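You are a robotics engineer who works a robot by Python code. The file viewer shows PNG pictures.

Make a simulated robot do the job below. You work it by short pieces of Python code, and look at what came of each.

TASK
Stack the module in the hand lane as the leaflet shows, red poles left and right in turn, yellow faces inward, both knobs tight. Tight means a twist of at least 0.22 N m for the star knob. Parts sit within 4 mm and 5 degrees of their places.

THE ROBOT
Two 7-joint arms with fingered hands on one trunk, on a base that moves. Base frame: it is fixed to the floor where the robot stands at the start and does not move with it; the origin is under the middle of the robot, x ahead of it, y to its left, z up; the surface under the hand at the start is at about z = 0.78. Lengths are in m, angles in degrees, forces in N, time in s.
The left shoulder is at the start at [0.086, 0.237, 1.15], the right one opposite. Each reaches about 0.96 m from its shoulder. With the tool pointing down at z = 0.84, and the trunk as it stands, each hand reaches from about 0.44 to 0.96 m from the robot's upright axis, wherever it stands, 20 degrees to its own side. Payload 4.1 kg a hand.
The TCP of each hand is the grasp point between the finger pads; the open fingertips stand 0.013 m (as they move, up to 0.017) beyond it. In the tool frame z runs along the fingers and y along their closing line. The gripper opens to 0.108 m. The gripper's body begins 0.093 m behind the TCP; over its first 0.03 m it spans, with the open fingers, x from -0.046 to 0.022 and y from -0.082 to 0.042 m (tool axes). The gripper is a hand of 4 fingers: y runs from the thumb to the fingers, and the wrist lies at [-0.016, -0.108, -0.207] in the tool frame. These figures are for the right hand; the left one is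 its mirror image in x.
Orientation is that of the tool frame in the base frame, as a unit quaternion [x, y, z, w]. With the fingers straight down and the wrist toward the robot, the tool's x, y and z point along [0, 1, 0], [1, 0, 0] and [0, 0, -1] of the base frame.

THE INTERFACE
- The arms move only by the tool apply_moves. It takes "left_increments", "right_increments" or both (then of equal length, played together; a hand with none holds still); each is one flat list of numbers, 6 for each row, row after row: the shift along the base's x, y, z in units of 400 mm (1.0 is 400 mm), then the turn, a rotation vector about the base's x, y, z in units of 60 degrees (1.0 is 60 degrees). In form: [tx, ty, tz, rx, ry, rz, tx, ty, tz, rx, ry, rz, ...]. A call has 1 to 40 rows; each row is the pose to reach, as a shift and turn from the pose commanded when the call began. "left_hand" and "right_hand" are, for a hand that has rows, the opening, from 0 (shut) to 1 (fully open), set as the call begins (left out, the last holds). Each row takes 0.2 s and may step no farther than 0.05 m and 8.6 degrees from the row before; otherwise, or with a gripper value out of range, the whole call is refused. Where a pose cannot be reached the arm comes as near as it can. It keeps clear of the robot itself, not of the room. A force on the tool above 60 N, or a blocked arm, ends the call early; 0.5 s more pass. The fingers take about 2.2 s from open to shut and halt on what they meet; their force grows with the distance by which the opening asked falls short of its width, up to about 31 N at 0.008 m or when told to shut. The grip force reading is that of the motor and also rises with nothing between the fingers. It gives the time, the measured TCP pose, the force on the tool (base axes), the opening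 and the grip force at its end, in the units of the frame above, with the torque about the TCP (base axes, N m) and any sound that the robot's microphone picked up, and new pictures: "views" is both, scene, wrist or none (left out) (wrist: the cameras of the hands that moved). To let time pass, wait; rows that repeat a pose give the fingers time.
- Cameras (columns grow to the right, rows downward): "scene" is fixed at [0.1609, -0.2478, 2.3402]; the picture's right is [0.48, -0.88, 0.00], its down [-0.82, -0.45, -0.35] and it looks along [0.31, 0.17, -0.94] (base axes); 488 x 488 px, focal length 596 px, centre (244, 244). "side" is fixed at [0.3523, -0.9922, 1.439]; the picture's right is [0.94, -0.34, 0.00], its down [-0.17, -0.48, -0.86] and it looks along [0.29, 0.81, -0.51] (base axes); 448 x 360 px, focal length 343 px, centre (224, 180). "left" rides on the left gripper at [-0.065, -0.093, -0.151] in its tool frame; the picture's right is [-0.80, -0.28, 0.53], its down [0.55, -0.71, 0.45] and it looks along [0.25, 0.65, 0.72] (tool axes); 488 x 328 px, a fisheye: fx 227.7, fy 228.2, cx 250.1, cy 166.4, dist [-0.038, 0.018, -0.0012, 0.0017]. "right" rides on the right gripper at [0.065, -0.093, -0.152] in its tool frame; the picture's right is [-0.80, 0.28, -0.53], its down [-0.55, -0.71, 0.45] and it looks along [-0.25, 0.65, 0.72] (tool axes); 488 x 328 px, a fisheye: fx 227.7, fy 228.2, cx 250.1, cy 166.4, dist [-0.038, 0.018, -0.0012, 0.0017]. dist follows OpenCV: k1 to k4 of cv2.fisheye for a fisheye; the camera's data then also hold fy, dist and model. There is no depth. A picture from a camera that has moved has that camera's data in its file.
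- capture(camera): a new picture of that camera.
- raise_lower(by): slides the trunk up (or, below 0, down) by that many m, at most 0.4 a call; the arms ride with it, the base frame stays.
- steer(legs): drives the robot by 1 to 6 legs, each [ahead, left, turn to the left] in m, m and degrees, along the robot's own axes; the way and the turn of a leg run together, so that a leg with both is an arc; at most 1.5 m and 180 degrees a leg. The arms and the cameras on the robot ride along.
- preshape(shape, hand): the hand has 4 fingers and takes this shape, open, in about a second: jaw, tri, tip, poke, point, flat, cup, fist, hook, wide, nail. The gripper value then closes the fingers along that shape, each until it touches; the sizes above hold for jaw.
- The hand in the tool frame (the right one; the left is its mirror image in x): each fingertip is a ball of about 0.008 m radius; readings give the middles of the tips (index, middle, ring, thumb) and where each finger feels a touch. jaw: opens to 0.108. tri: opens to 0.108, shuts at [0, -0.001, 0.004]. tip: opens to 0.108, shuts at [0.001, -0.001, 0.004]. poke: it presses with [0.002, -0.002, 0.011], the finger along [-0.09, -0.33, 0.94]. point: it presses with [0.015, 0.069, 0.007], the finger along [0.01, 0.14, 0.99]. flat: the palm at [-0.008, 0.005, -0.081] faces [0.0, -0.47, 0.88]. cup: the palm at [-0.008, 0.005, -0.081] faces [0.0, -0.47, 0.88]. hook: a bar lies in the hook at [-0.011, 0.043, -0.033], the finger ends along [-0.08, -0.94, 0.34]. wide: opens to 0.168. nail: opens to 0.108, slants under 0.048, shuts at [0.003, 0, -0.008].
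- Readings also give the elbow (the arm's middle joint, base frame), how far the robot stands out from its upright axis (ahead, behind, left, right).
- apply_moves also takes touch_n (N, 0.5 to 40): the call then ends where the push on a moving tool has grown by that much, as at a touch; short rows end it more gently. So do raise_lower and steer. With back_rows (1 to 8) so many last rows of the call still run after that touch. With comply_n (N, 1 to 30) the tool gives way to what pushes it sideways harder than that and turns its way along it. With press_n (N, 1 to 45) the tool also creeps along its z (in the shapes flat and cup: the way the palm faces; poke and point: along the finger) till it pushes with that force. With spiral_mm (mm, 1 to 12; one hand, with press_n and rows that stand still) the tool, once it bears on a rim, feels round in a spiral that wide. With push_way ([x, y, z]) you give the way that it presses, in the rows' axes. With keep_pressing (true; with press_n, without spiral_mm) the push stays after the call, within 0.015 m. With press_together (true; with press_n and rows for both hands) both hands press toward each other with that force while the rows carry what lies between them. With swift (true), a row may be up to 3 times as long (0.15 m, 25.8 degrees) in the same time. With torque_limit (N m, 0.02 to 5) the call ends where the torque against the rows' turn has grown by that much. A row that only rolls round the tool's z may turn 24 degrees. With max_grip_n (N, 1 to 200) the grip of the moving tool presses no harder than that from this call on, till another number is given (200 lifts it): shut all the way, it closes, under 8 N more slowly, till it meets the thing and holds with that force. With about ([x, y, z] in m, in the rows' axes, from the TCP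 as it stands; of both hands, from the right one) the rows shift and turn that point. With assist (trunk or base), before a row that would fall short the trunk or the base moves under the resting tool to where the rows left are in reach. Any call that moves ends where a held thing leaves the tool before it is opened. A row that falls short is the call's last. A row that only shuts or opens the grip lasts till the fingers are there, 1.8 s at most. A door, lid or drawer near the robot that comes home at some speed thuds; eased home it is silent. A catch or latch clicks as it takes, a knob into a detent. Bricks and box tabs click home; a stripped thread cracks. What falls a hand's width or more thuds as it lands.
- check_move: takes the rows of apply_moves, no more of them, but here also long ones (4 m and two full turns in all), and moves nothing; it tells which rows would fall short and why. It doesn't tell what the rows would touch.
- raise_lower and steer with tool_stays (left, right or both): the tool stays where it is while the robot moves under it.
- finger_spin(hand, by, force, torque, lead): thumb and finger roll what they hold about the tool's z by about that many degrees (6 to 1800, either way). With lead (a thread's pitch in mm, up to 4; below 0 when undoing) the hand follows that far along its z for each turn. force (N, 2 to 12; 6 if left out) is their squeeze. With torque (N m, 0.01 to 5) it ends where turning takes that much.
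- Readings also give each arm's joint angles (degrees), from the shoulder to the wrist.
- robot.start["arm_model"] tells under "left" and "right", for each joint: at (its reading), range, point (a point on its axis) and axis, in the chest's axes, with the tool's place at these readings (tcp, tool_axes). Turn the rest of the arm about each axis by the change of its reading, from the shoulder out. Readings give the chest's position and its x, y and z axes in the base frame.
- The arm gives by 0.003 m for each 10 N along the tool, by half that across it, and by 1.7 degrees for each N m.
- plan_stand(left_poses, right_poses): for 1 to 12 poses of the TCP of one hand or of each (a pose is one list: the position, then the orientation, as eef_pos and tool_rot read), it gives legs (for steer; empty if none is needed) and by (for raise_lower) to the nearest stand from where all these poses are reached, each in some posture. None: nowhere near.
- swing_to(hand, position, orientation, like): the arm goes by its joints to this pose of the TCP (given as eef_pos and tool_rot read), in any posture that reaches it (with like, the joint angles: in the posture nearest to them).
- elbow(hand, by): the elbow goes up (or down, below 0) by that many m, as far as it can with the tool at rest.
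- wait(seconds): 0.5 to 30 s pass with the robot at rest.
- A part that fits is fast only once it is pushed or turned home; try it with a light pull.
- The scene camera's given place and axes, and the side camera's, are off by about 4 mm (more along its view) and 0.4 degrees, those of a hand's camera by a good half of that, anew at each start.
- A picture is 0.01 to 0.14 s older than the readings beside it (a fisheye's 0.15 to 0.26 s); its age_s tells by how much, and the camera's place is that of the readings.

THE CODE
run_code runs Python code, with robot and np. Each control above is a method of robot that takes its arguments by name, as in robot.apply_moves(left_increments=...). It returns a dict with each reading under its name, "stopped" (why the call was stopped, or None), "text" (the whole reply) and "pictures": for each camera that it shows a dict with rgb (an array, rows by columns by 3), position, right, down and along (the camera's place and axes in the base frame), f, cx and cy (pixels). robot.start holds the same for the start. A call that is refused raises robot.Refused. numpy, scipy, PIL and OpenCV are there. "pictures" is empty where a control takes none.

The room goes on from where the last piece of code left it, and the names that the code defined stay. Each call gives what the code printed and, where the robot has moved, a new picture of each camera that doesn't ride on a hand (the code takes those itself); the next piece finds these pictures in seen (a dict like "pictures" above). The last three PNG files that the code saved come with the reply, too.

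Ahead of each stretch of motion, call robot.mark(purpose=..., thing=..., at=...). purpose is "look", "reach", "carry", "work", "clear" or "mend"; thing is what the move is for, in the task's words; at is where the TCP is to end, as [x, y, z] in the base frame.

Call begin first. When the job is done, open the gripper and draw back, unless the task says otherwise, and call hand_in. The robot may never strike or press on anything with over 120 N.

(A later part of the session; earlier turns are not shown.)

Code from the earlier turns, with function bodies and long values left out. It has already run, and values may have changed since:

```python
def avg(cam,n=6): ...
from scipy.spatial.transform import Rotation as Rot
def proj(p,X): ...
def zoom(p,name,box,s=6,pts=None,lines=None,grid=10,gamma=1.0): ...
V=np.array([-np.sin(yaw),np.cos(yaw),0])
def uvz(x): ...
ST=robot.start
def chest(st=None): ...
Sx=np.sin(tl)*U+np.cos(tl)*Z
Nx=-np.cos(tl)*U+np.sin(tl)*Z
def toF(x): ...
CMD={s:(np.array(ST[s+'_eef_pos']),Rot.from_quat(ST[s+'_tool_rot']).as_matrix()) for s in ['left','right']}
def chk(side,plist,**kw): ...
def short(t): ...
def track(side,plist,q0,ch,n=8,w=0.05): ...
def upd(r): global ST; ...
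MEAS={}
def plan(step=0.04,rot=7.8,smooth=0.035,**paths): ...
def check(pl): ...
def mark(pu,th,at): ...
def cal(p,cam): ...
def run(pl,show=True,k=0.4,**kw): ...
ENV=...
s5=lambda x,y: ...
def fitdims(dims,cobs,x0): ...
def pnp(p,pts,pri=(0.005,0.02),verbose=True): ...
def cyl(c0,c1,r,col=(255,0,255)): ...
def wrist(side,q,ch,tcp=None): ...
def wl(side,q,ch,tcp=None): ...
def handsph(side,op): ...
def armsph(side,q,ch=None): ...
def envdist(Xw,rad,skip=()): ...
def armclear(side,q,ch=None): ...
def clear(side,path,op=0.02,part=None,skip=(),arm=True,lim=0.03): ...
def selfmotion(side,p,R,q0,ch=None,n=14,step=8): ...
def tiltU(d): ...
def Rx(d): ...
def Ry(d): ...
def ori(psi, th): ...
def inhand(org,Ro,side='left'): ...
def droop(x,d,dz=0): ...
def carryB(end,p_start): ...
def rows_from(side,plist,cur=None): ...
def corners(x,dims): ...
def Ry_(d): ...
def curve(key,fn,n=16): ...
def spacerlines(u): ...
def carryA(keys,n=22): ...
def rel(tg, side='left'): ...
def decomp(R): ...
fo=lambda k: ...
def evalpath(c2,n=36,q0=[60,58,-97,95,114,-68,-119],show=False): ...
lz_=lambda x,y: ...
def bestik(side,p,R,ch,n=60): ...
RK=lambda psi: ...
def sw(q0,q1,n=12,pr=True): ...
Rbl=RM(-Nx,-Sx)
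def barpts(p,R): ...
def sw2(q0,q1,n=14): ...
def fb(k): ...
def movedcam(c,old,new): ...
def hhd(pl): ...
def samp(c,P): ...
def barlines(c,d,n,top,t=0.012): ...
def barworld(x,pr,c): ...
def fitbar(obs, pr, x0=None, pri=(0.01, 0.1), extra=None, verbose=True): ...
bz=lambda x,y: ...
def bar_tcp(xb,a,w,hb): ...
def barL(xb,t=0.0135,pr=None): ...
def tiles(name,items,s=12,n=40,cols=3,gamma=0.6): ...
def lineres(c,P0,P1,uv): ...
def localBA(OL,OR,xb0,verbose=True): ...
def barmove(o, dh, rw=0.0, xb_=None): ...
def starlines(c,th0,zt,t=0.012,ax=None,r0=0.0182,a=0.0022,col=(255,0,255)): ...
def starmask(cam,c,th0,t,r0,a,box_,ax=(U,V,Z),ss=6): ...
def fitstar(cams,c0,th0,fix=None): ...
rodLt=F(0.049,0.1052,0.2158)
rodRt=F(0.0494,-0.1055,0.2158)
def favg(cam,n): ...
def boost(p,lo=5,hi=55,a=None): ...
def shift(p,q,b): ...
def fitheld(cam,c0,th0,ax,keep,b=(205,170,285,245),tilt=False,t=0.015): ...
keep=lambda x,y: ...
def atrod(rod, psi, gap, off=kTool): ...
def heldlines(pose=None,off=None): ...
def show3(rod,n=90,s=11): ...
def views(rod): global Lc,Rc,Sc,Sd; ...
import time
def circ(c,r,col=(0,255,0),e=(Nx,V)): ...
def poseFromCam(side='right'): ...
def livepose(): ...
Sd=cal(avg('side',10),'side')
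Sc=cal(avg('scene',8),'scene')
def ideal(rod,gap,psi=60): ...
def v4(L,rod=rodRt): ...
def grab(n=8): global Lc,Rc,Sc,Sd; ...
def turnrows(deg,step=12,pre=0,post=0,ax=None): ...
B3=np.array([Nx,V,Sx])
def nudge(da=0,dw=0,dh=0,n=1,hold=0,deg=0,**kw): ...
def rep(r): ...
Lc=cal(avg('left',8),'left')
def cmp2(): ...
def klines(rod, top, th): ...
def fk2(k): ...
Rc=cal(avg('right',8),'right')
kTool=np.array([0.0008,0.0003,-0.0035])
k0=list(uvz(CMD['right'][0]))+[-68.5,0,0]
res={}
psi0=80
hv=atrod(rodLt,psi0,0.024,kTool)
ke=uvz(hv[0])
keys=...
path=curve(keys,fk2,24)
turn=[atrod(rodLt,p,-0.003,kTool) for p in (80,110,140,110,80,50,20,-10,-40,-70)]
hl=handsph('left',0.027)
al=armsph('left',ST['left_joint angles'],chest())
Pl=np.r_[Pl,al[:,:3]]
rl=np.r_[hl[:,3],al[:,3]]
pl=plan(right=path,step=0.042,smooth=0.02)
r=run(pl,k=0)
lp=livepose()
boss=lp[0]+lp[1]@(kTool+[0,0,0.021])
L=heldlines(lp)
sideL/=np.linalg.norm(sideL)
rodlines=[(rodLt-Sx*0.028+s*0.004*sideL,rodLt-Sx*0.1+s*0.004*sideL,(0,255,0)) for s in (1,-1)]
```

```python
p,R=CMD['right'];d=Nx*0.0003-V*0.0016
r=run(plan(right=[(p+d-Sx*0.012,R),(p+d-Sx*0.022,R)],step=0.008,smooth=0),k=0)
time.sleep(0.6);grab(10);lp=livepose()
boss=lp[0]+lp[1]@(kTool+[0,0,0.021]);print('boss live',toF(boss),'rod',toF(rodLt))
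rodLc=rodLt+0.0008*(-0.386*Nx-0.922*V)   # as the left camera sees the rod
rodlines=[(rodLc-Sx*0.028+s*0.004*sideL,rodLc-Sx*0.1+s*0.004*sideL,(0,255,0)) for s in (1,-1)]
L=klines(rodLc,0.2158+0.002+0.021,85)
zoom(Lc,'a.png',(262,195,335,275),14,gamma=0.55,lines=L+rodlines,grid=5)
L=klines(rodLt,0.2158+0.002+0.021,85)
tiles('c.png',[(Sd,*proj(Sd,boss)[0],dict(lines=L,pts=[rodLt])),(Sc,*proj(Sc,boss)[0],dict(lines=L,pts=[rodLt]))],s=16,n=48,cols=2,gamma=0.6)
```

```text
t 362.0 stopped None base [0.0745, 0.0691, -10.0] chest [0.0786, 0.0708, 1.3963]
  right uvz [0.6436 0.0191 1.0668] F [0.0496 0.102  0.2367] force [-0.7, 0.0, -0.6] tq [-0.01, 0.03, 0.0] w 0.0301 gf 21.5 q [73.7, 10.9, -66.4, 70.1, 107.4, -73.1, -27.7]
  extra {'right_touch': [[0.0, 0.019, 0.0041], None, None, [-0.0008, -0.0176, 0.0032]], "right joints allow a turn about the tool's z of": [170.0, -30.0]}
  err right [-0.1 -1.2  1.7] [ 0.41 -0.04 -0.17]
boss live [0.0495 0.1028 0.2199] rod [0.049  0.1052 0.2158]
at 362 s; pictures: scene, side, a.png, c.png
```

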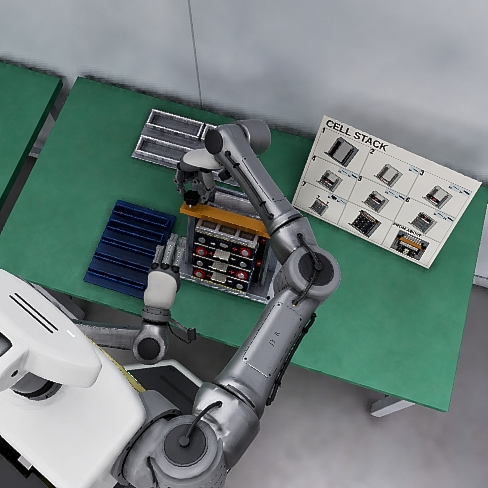

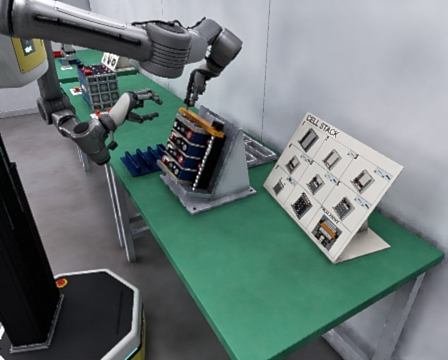

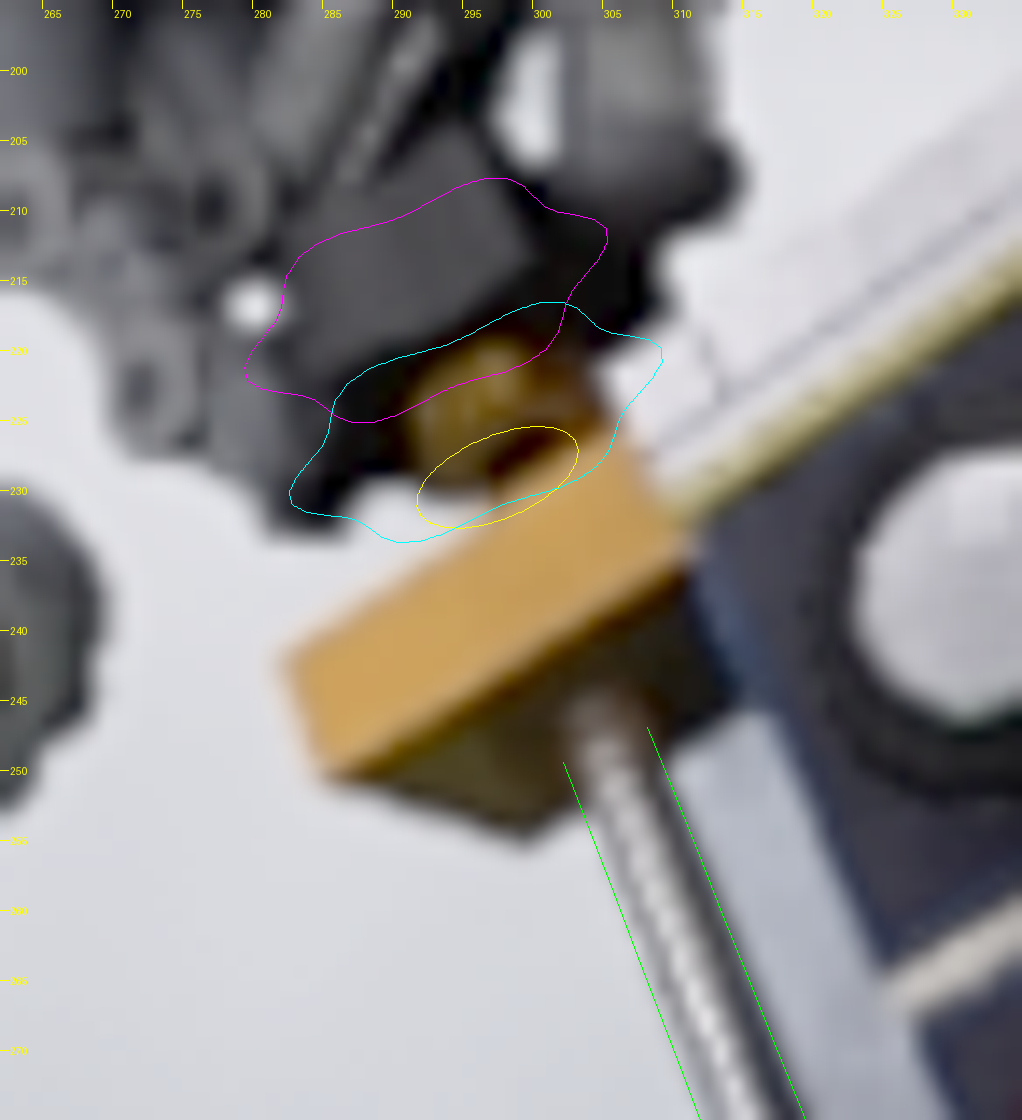

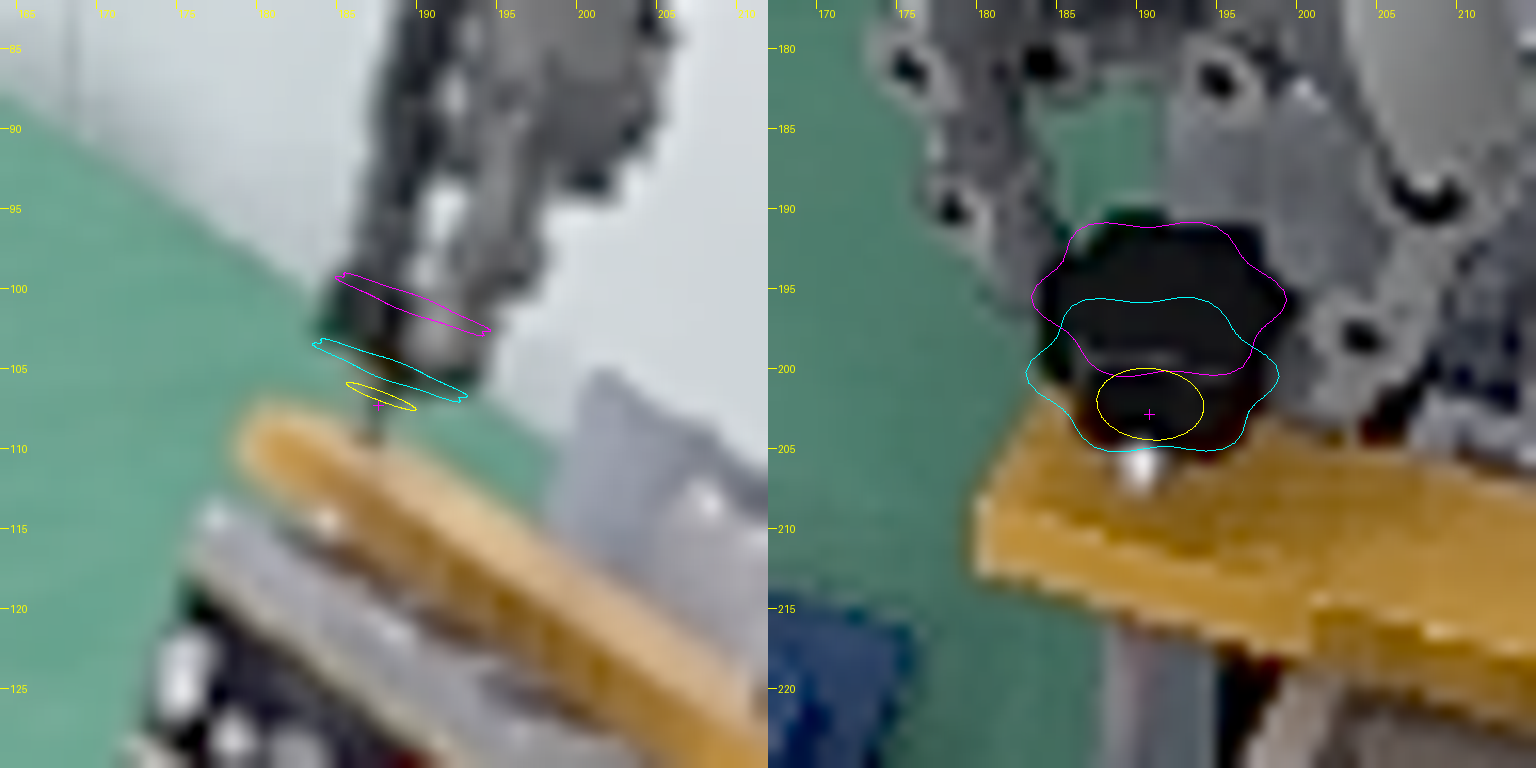

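```python
p,R=CMD['right']
r=run({'right':[(p+V*0.0021+Nx*0.0002-Sx*0.0028,R)]},k=0)
time.sleep(0.6);grab(10);lp=livepose()
boss=lp[0]+lp[1]@(kTool+[0,0,0.021]);print('boss live',toF(boss),'rod',toF(rodLt))
L=klines(rodLc,0.2158+0.001+0.021,75)
zoom(Lc,'a.png',(262,195,335,275),14,gamma=0.55,lines=L+rodlines,grid=5)
L=klines(rodLt,0.2158+0.001+0.021,75)
tiles('c.png',[(Sd,*proj(Sd,boss)[0],dict(lines=L,pts=[rodLt])),(Sc,*proj(Sc,boss)[0],dict(lines=L,pts=[rodLt]))],s=16,n=48,cols=2,gamma=0.6)
```

```text
t 362.7 stopped None base [0.0745, 0.0692, -10.0] chest [0.0785, 0.0709, 1.3963]
  right uvz [0.6419 0.0208 1.063 ] F [0.0495 0.1037 0.2325] force [-0.3, -0.5, 0.1] tq [-0.02, -0.03, 0.01] w 0.0301 gf 21.1 q [73.4, 10.6, -66.6, 70.1, 107.1, -72.9, -27.7]
  extra {'right_touch': [[0.0002, 0.0194, 0.0042], None, None, [-0.0013, -0.0186, 0.0035]], "right joints allow a turn about the tool's z of": [170.0, -30.0]}
  err right [-0.4 -1.7  0.3] [ 0.41 -0.04 -0.17]
boss live [0.0503 0.1052 0.2168] rod [0.049  0.1052 0.2158]
at 363 s; pictures: scene, side, a.png, c.png
```

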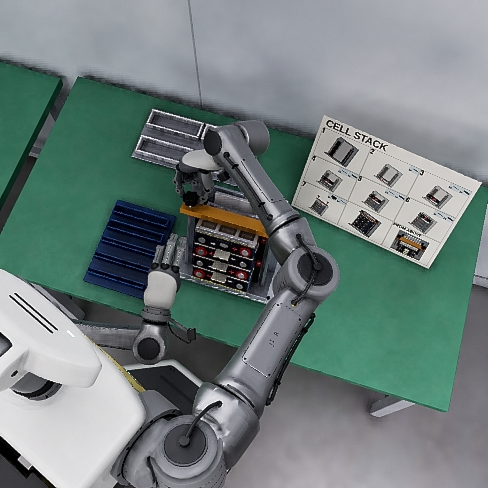

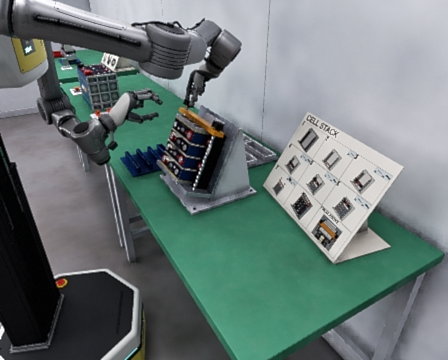

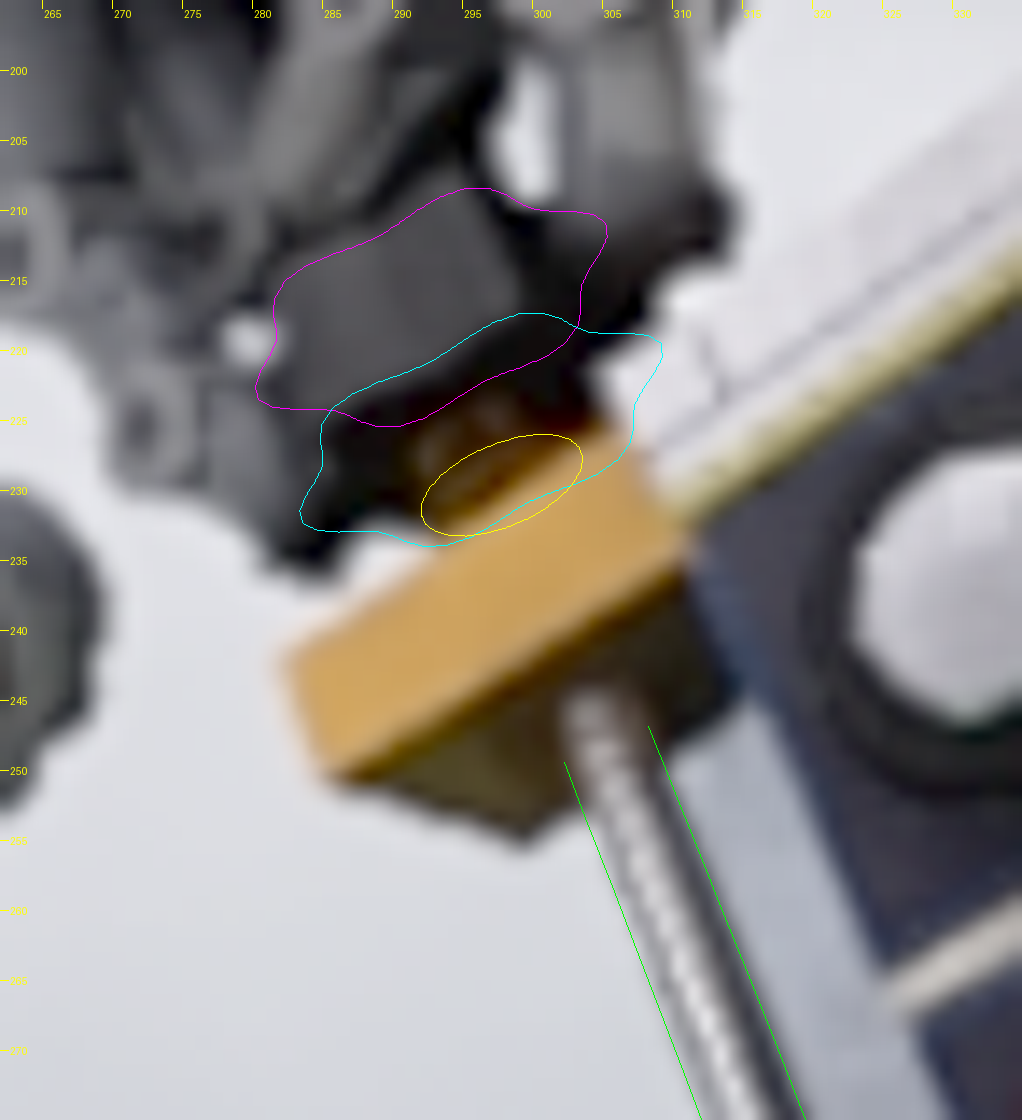

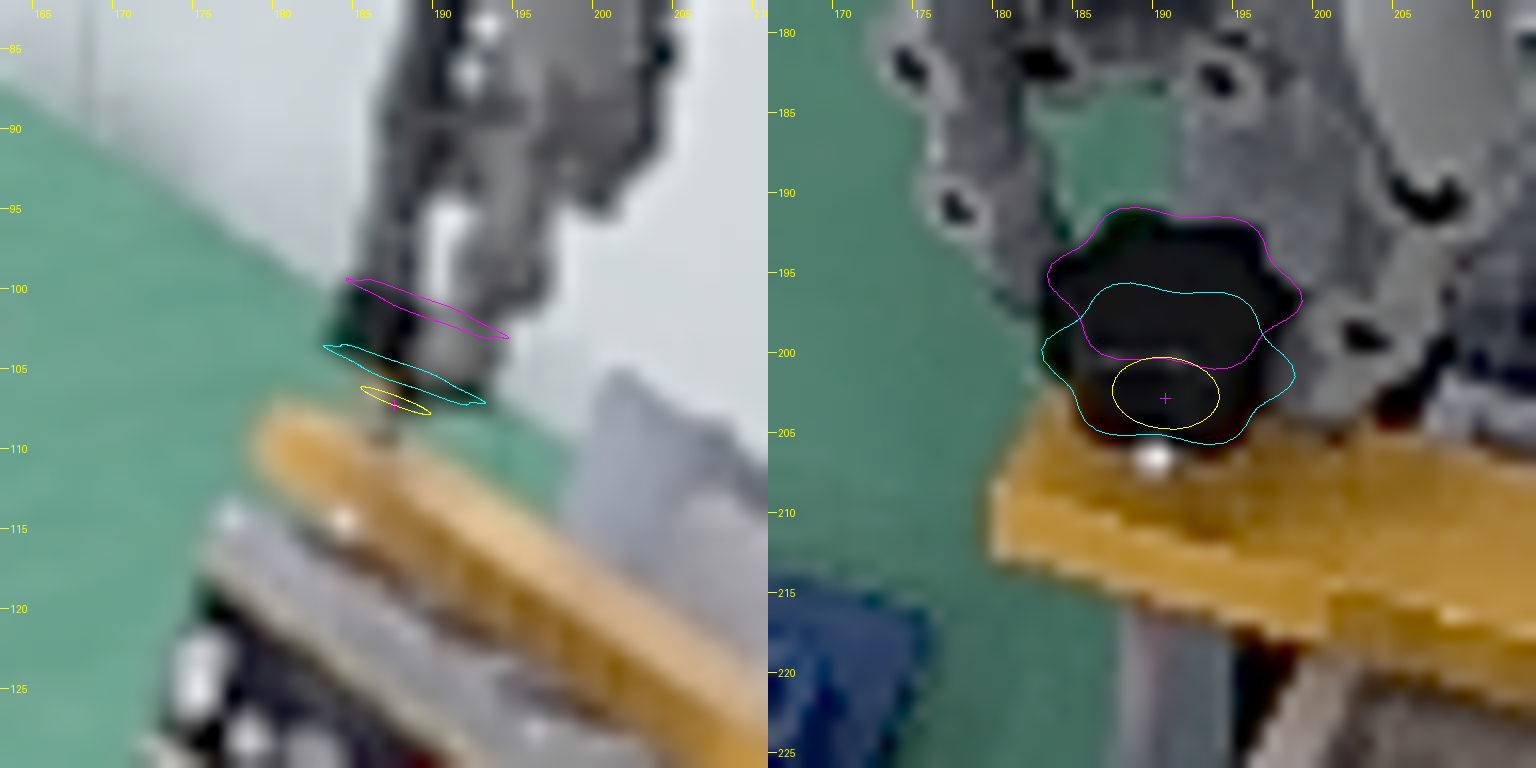

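```python
mark('work','second star knob',atrod(rodLt,20,-0.004,kTool)[0])
Rm=MEAS['right'][1];ab=Rm@np.array([0.0,0.0008,0.0])
rows=np.array(turnrows(60,8,pre=6,ax=-Sx)).reshape(-1,6);rows[:,:3]+=(-Nx*0.0007)/0.4
r=upd(robot.apply_moves(right_increments=[float(x) for x in rows.ravel()],about=[float(x) for x in ab],press_n=4,torque_limit=0.15));CMD['right']=MEAS['right'];rep(r)
time.sleep(0.6);grab(10);lp=livepose();print('live',toF(lp[0]))
L=klines(rodLc,0.2330,15)
zoom(Lc,'a.png',(262,195,335,275),14,gamma=0.55,lines=L+rodlines,grid=5)
L=klines(rodLt,0.2330,15)
tiles('c.png',[(Sd,*proj(Sd,rodLt)[0],dict(lines=L,pts=[rodLt])),(Rc,243,208,dict(lines=L))],s=14,n=56,cols=2,gamma=0.6)
```

```text
t 366.0 stopped None F [0.0503 0.102  0.2288] f(a,w,h) [-2.5 -4.1  4. ] tq [-0.04 -0.07 -0.  ] w 0.0338 gf 29.6 psi 20.0
  tips [0.0058, 0.0218, 0.0041] [-0.001, -0.0228, 0.0026] touch [[0.0051, 0.0186, 0.0043], None, None, [0.0007, -0.0184, 0.0029]]
   {"right joints allow a turn about the tool's z of": [110.0, -90.0]}
live [0.0482 0.1027 0.2285]
at 366 s; pictures: scene, side, a.png, c.png
```

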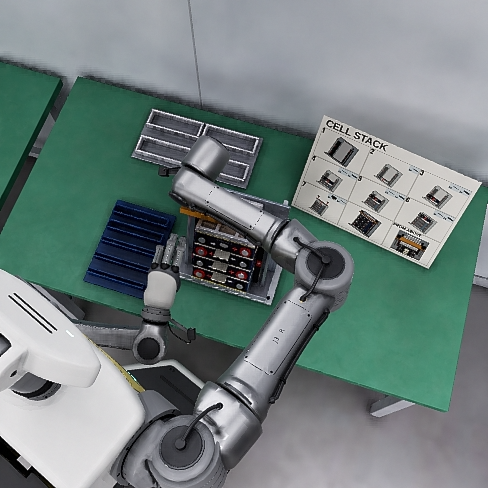

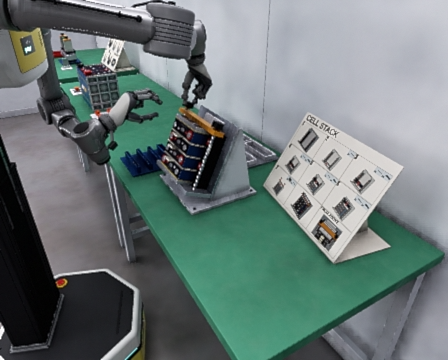

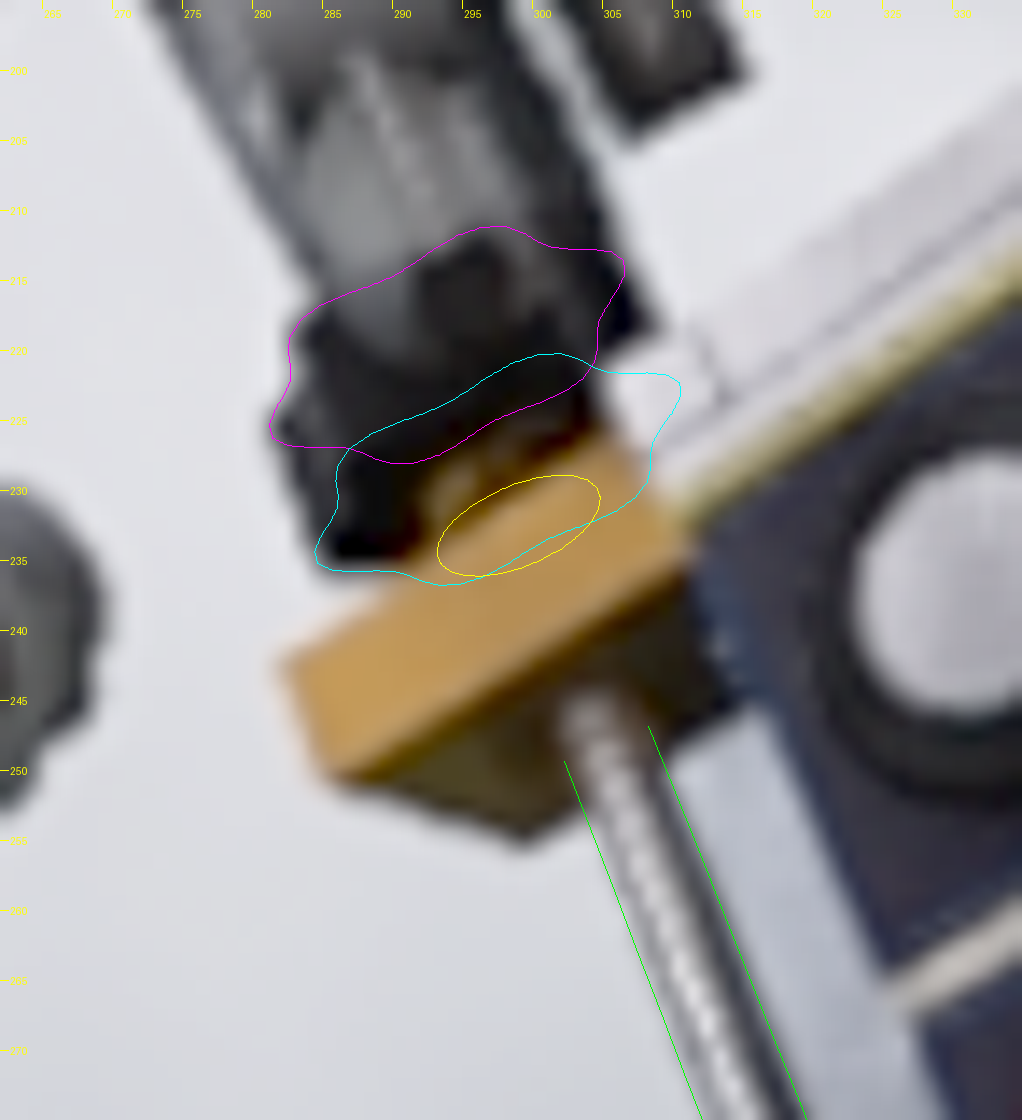

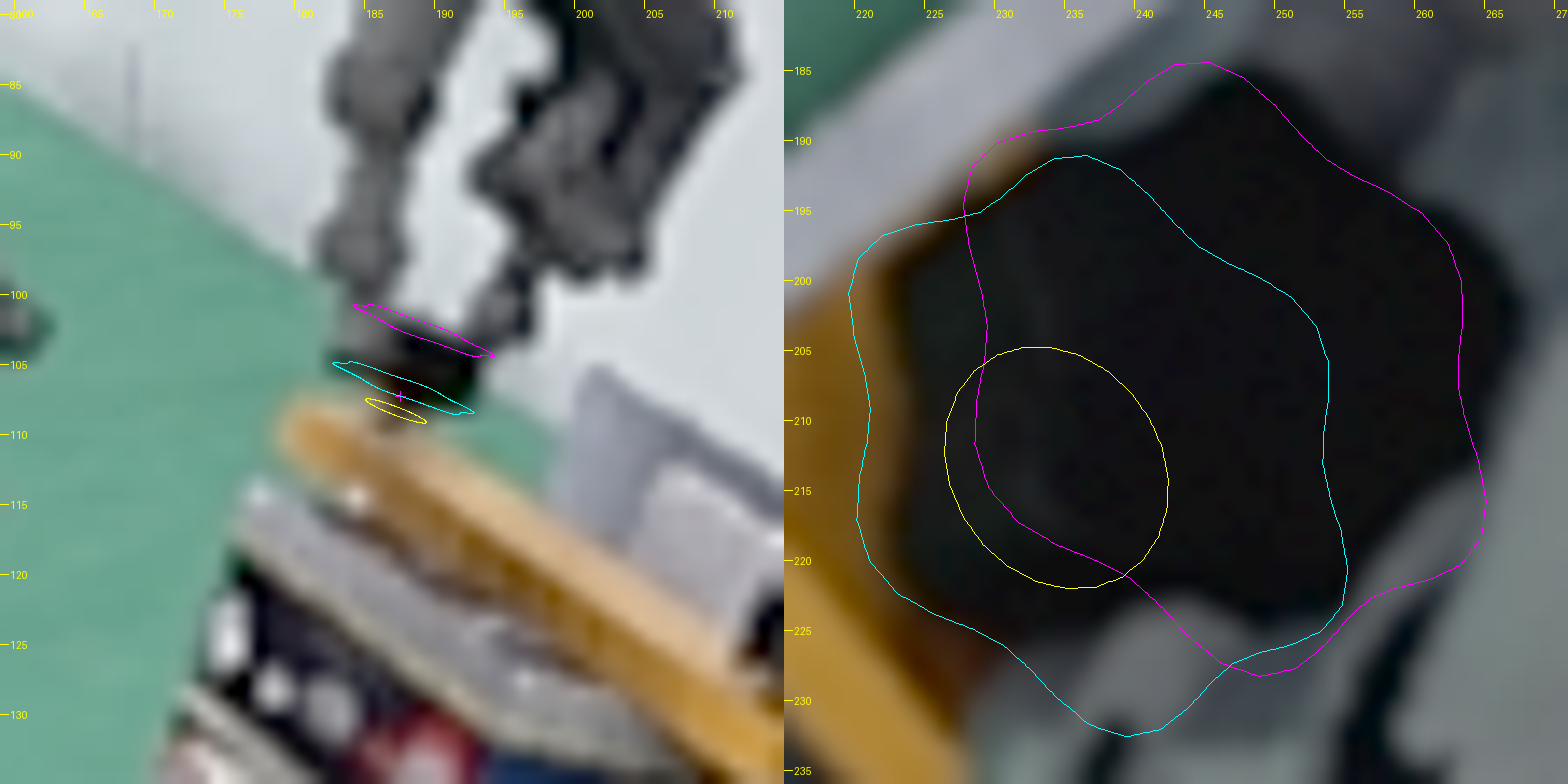

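```python
L0=Lc
r=nudge(-0.6,-1.2,3.2,n=2,hold=2)
time.sleep(0.4);Lc=cal(avg('left',8),'left')
tiles('a.png',[(L0,297,226),(Lc,297,226)],s=14,n=52,cols=2,gamma=0.5)
print(shift(L0,Lc,(278,226,292,240)),shift(L0,Lc,(330,250,375,298)))
```

```text
t 367.3 stopped None F [0.0494 0.1043 0.2295] f(a,w,h) [ 0.6  1.8 -1.9] tq [-0.02 -0.02 -0.07] w 0.0299 gf 20.3 psi 20.3
  tips [0.0005, 0.023, 0.0045] [-0.0008, -0.0247, 0.0026] touch [[-0.0002, 0.0185, 0.0045], None, None, [-0.0012, -0.0182, 0.0031]]
   {"right joints allow a turn about the tool's z of": [110.0, -90.0]}
(array([ 0.38, -0.41], dtype=float32), 0.99) (array([ 0.49, -0.31], dtype=float32), 0.988)
at 367 s; pictures: scene, side, a.png
```

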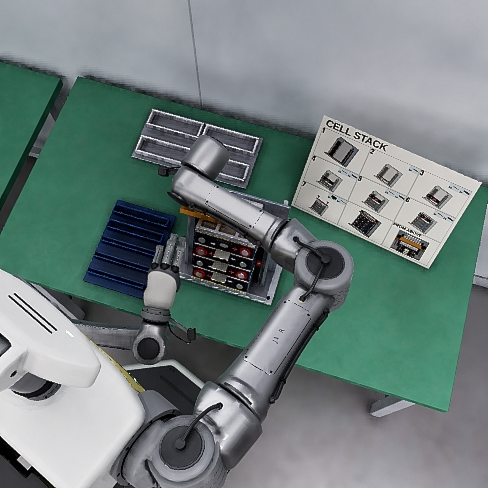

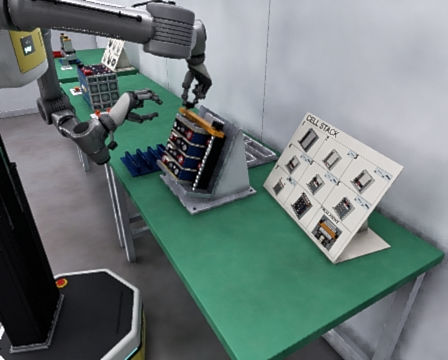

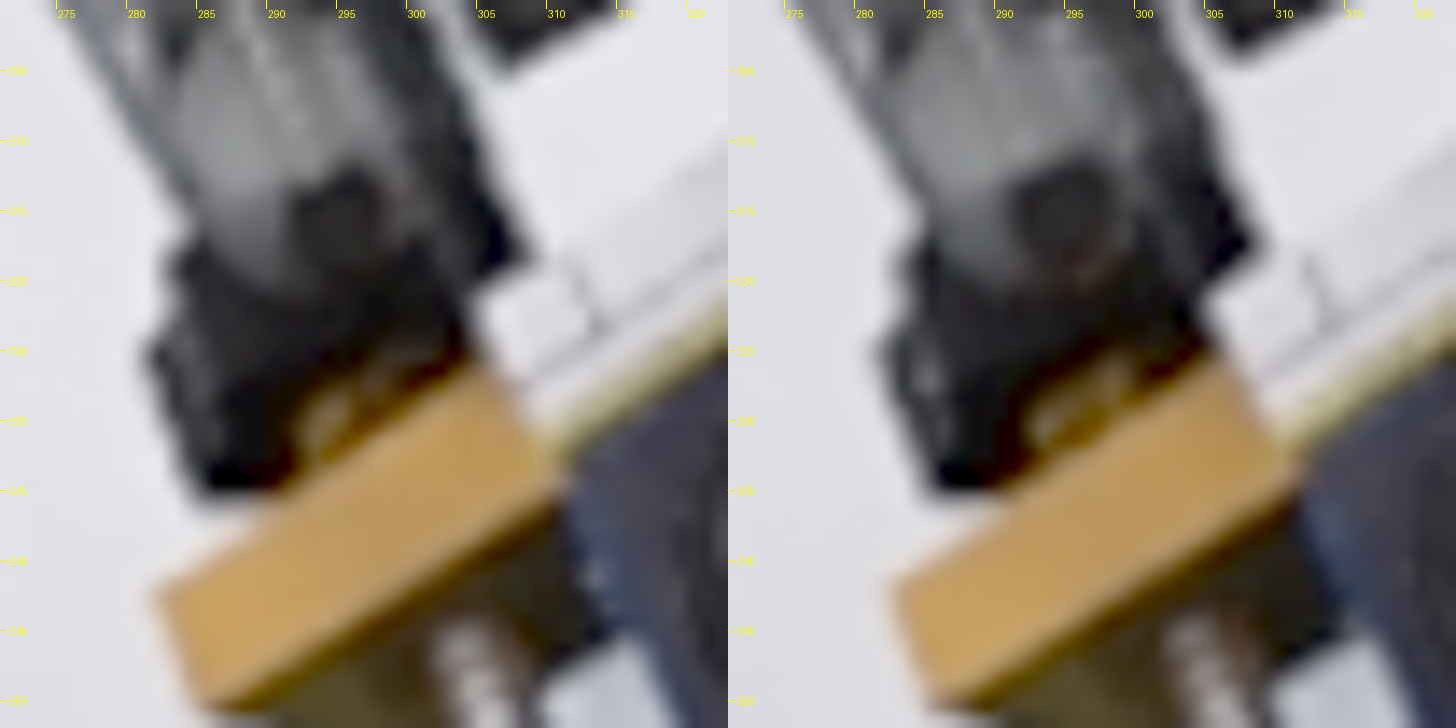

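```python
LrefL=Lc
r=upd(robot.finger_spin(hand='right',by=1440,lead=1.4,torque=0.08));CMD['right']=MEAS['right'];rep(r);print(r['right_joint angles'],r['right_elbow'])
time.sleep(0.4);grab(12);lp=livepose();print('live',toF(lp[0]))
print('bar left end',shift(LrefL,Lc,(278,238,310,260)),'right end',shift(LrefL,Lc,(434,108,452,140)),'ref',shift(LrefL,Lc,(330,250,375,298)))
L=klines(rodLc,0.2272,15)
zoom(Lc,'a.png',(262,195,335,275),14,gamma=0.55,lines=L+rodlines,grid=5)
L=klines(rodLt,0.2272,15)
tiles('c.png',[(Sd,*proj(Sd,rodLt)[0],dict(lines=L,pts=[rodLt])),(Rc,243,208,dict(lines=L))],s=14,n=56,cols=2,gamma=0.6)
```

```text
t 427.5 stopped None F [0.05   0.1048 0.2283] f(a,w,h) [-0.5 -0.1 -0.5] tq [-0.03 -0.01  0.  ] w 0.0445 gf 0.1 psi -70.7
  tips [0.0002, 0.0304, 0.0045] [-0.004, -0.0308, 0.0033] touch None
   {'fingers rolled': 630.0, 'strokes': 8}
[82.6, -8.6, -80.9, 64.0, 73.5, -115.5, 130.4] [0.4791, -0.0585, 1.3238]
live [0.0488 0.1053 0.2277]
bar left end (array([-0.34, -0.17], dtype=float32), 0.981) right end (array([-0.06,  0.08], dtype=float32), 0.99) ref (array([-0.16, -0.01], dtype=float32), 0.987)
at 428 s; pictures: scene, side, a.png, c.png
```

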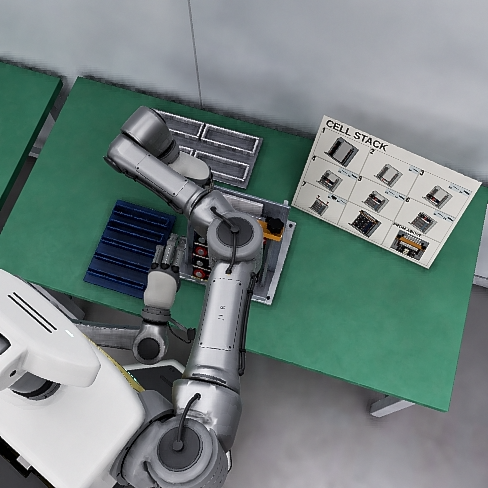

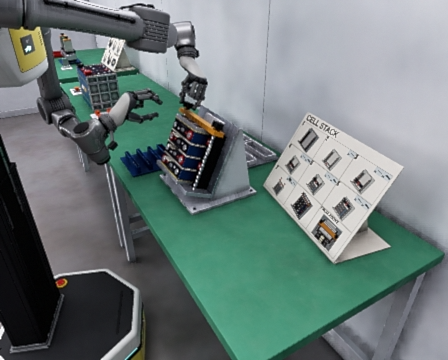

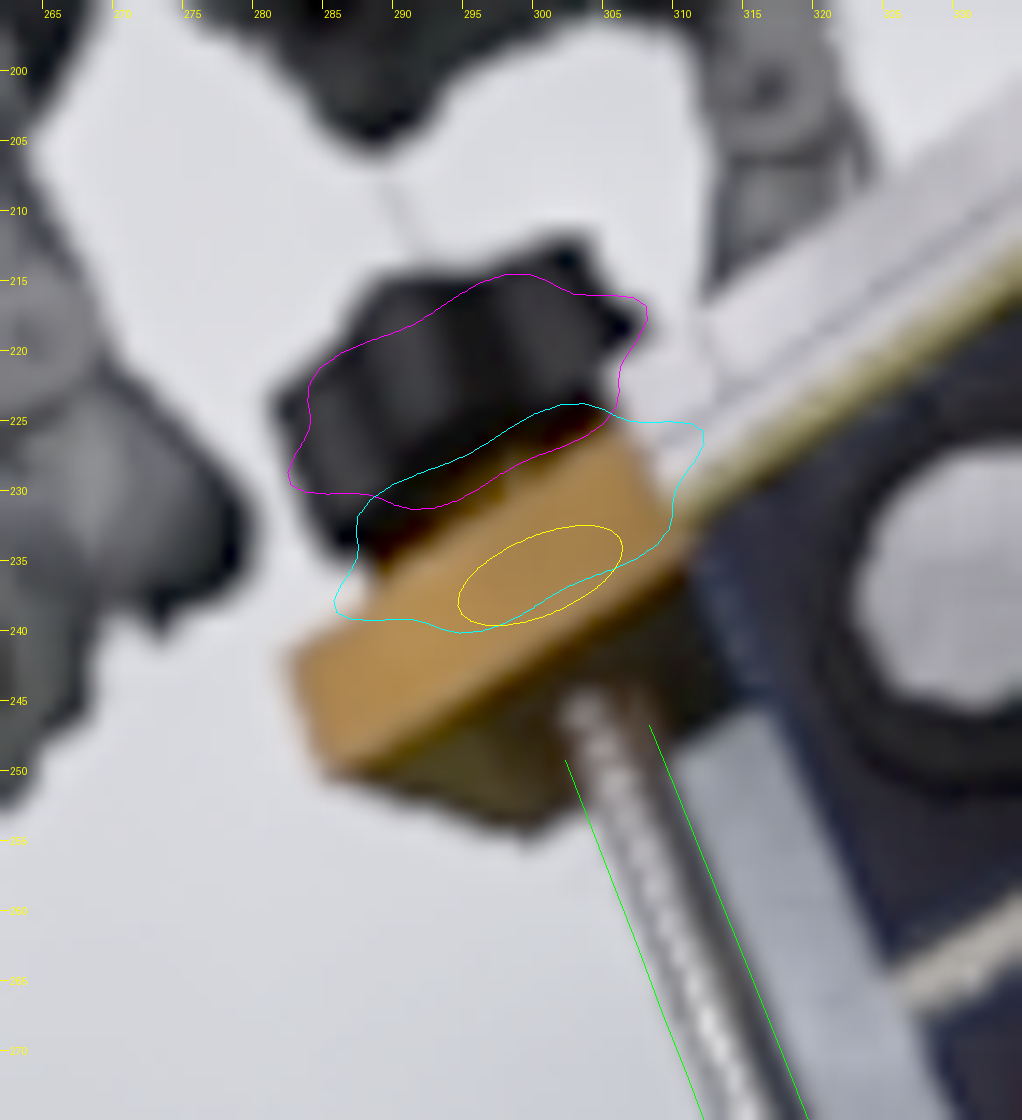

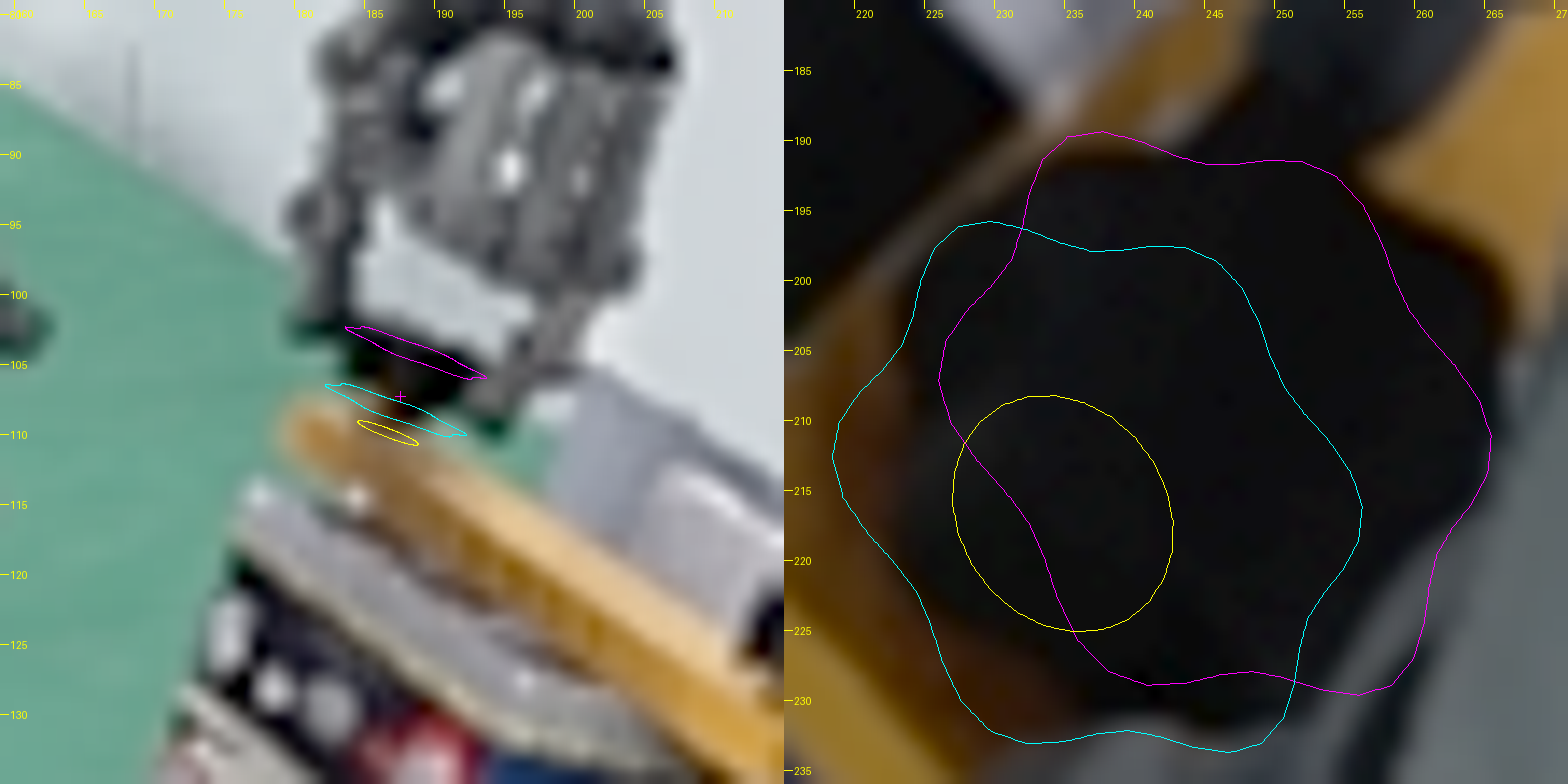

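```python
print(r['text'][-700:])
def fitk(cam,rod,tops,ths,b,keep):
    g=cam['rgb'][b[1]:b[3],b[0]:b[2]].astype(float);lum=g.mean(2);bg=np.percentile(lum,90);s_=np.clip((bg-lum)/(bg-35),0,1)
    yy,xx=np.mgrid[b[1]:b[3],b[0]:b[2]];m=keep(xx+0.5,yy+0.5);best=[]
    for t in tops:
        for th in ths:
            c=rod+Sx*(t-toF(rod)[2]);best.append(((((starmask(cam,c,th,0.015,0.0176,0.0015,np.array(b),(V,Nx,Sx))-s_)*m)**2).sum(),t,th))
    return min(best)
keepL=lambda x,y:(y>208)&(x>280)&(x<305)&(y<222+(305-x)*0.45)
print(fitk(Lc,rodLc,np.arange(0.226,0.235,0.0004),range(0,60,3),(275,203,312,242),keepL))
print(fitk(LrefL,rodLc,np.arange(0.228,0.237,0.0004),range(0,60,3),(275,203,312,242),lambda x,y:(y>217)&(x<288)&(y<238)))
```

```text
t_ft_force: [0.3, 0.6, 0.7]
right_mean force: [0.28, -0.09, -0.72]
right_ft_torque: [0.03, 0.0, -0.01]
right_gripper_width: 0.0445
right_grip_force: 0.1
right_shape: tip
right_fingertips: [[0.0002, 0.0304, 0.0045], [-0.009, -0.0038, -0.0516], [-0.0264, -0.0085, -0.0604], [-0.004, -0.0308, 0.0033]]
right_joint angles: [82.6, -8.6, -80.9, 64.0, 73.5, -115.5, 130.4]
right_elbow: [0.4791, -0.0585, 1.3238]
trunk travel left (down, up): [-0.904, 0.036]
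robot x, y, heading: [0.0745, 0.0691, -10.0]
stands out: [0.605, 0.289, 0.382, 0.322]
chest position: [0.0787, 0.0721, 1.3982]
chest axes: [[0.9852, -0.1715, -0.0029], [0.1715, 0.9852, -0.0013], [0.003, 0.0008, 1.0]]
fingers rolled: 630.0
strokes: 8
(np.float64(2.5432930061915124), np.float64(0.23160000000000017), 42)
(np.float64(0.5737637507597314), np.float64(0.23280000000000015), 15)
at 428 s; pictures: none, as the robot has not moved
```

```python
p=MEAS['right'][0]
seq=[-50,-20,10,40,70,90,102,90,60,30,0,-30,0,30,60,90,60,30,0,-30]
pp=[(p,RK(s)) for s in seq]
print(short(chk('right',pp)))
for s,t in zip(seq,track('right',pp,ST['right_joint angles'],chest(),n=4)): print(s,t)
print(fitk(Lc,rodRt,np.arange(0.224,0.232,0.0004),range(0,60,3),(402,103,438,138),lambda x,y:(x+y<541)|((y<116)&(x<432))))
```

```text
every row is in reach
-50 (array([  89.,   -1.,  -90.,   76.,   79., -100.,  118.]), 4, np.float64(0.0), array([ 0.47, -0.18,  1.37]))
-20 (array([ 88.,   8., -91.,  89.,  73., -82.,  98.]), 20, np.float64(0.0), array([ 0.47, -0.25,  1.38]))
10 (array([ 85.,  15., -89.,  93.,  72., -66.,  70.]), 33, np.float64(0.0), array([ 0.46, -0.3 ,  1.37]))
40 (array([ 81.,  18., -84.,  89.,  86., -56.,  30.]), 39, np.float64(0.0), array([ 0.45, -0.32,  1.35]))
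70 (array([ 76.,  13., -74.,  75., 106., -64., -16.]), 36, np.float64(0.0), array([ 0.45, -0.3 ,  1.32]))
90 (array([ 75.,   7., -67.,  60., 114., -78., -43.]), 30, np.float64(0.0), array([ 0.45, -0.26,  1.31]))
102 (array([ 77.,   1., -65.,  47., 117., -88., -59.]), 24, np.float64(0.0), array([ 0.46, -0.22,  1.31]))
90 (array([ 76.,   7., -69.,  60., 116., -77., -43.]), 26, np.float64(0.0), array([ 0.45, -0.26,  1.31]))
60 (array([ 80.,  16., -81.,  81., 104., -56.,  -2.]), 33, np.float64(0.0), array([ 0.45, -0.31,  1.35]))
30 (array([ 88.,  18., -93.,  92.,  85., -51.,  46.]), 40, np.float64(0.0), array([ 0.46, -0.31,  1.4 ]))
0 (array([ 93.,  13., -98.,  93.,  77., -62.,  83.]), 36, np.float64(0.0), array([ 0.47, -0.27,  1.42]))
-30 (array([  97.,    5., -100.,   86.,   84.,  -78.,  107.]), 28, np.float64(0.0), array([ 0.47, -0.21,  1.43]))
0 (array([ 93.,  13., -98.,  93.,  77., -63.,  83.]), 30, np.float64(0.0), array([ 0.47, -0.27,  1.42]))
30 (array([ 88.,  18., -93.,  92.,  85., -51.,  46.]), 38, np.float64(0.0), array([ 0.46, -0.31,  1.4 ]))
60 (array([ 81.,  16., -82.,  81., 105., -56.,  -2.]), 39, np.float64(0.0), array([ 0.45, -0.31,  1.35]))
90 (array([ 77.,   7., -70.,  60., 118., -76., -44.]), 30, np.float64(0.0), array([ 0.45, -0.26,  1.32]))
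60 (array([ 82.,  16., -83.,  81., 106., -55.,  -2.]), 33, np.float64(0.0), array([ 0.45, -0.31,  1.36]))
30 (array([ 90.,  17., -96.,  92.,  87., -48.,  46.]), 40, np.float64(0.0), array([ 0.46, -0.3 ,  1.41]))
0 (array([  96.,   13., -101.,   93.,   79.,  -59.,   84.]), 36, np.float64(0.0), array([ 0.47, -0.26,  1.44]))
-30 (array([ 100.,    4., -102.,   86.,   86.,  -75.,  107.]), 27, np.float64(0.0), array([ 0.47, -0.2 ,  1.44]))
(np.float64(7.840353632190423), np.float64(0.2276000000000001), 27)
at 428 s; pictures: scene, side
```

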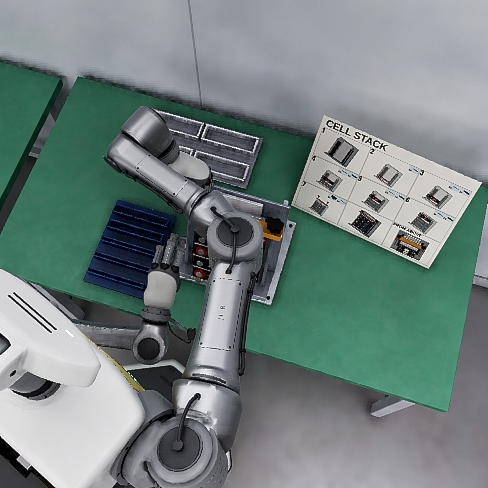

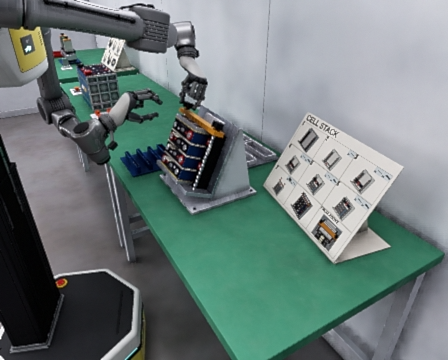

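```python
def psiNow(): return float(np.degrees(Rot.from_matrix(MEAS['right'][1]@Rbl.T).as_rotvec())@Sx)
def roll(deg,step,first=None,**kw):
    # deg>0: clockwise (tightening), about the tool's z; an optional first row (shift in mm: a,w,h) lets the fingers open or shut
    ax=MEAS['right'][1][:,2];n=int(np.ceil(abs(deg)/step));d=np.zeros(3);rows=[]
    if first is not None:
        d=(np.array(first)@B3)*0.001/0.4;rows.append(np.r_[d,0,0,0])
    rows+=[np.r_[d,ax*deg*i/n/60.] for i in range(1,n+1)]
    r=upd(robot.apply_moves(right_increments=[float(x) for x in np.concatenate(rows)],**kw));CMD['right']=MEAS['right'];return r
def line(r,tag=''):
    print(tag,'t',r['time_s'],r['stopped'],'F',(toF(r['right_eef_pos'])*1000).round(1),'psi',round(psiNow(),1),'f',(B3@r.get('right_mean force',r['right_ft_force'])).round(1),'tq',(B3@r['right_ft_torque']).round(2),'w',r['right_gripper_width'],'gf',r['right_grip_force'],'q6',r['right_joint angles'][5],'touch',r.get('right_touch'),{k:r[k] for k in r if 'sound' in k or 'heard' in k})
r=roll(psiNow()-100,14,right_hand=0.46);line(r,'back')
time.sleep(0.4);Rc=cal(avg('right',6),'right');Lc=cal(avg('left',8),'left');lp=livepose()
L=starlines(lp[0]+lp[1]@np.array([-0.001,0,toF(lp[0])[2]-0.2313]),0,0,t=0.015,ax=(lp[1][:,0],-lp[1][:,1],-lp[1][:,2]),r0=0.0174,a=0.0015)
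tiles('a.png',[(Rc,243,208,dict(lines=L)),(Lc,297,226)],s=12,n=64,cols=2,gamma=0.55)
```

```text
back t 430.7 None F [ 48.5 105.6 227.5] psi 100.1 f [0.5 0.6 0.7] tq [ 0.02 -0.01 -0.01] w 0.0494 gf 0.0 q6 -85.5 touch None {}
at 431 s; pictures: scene, side, a.png
```

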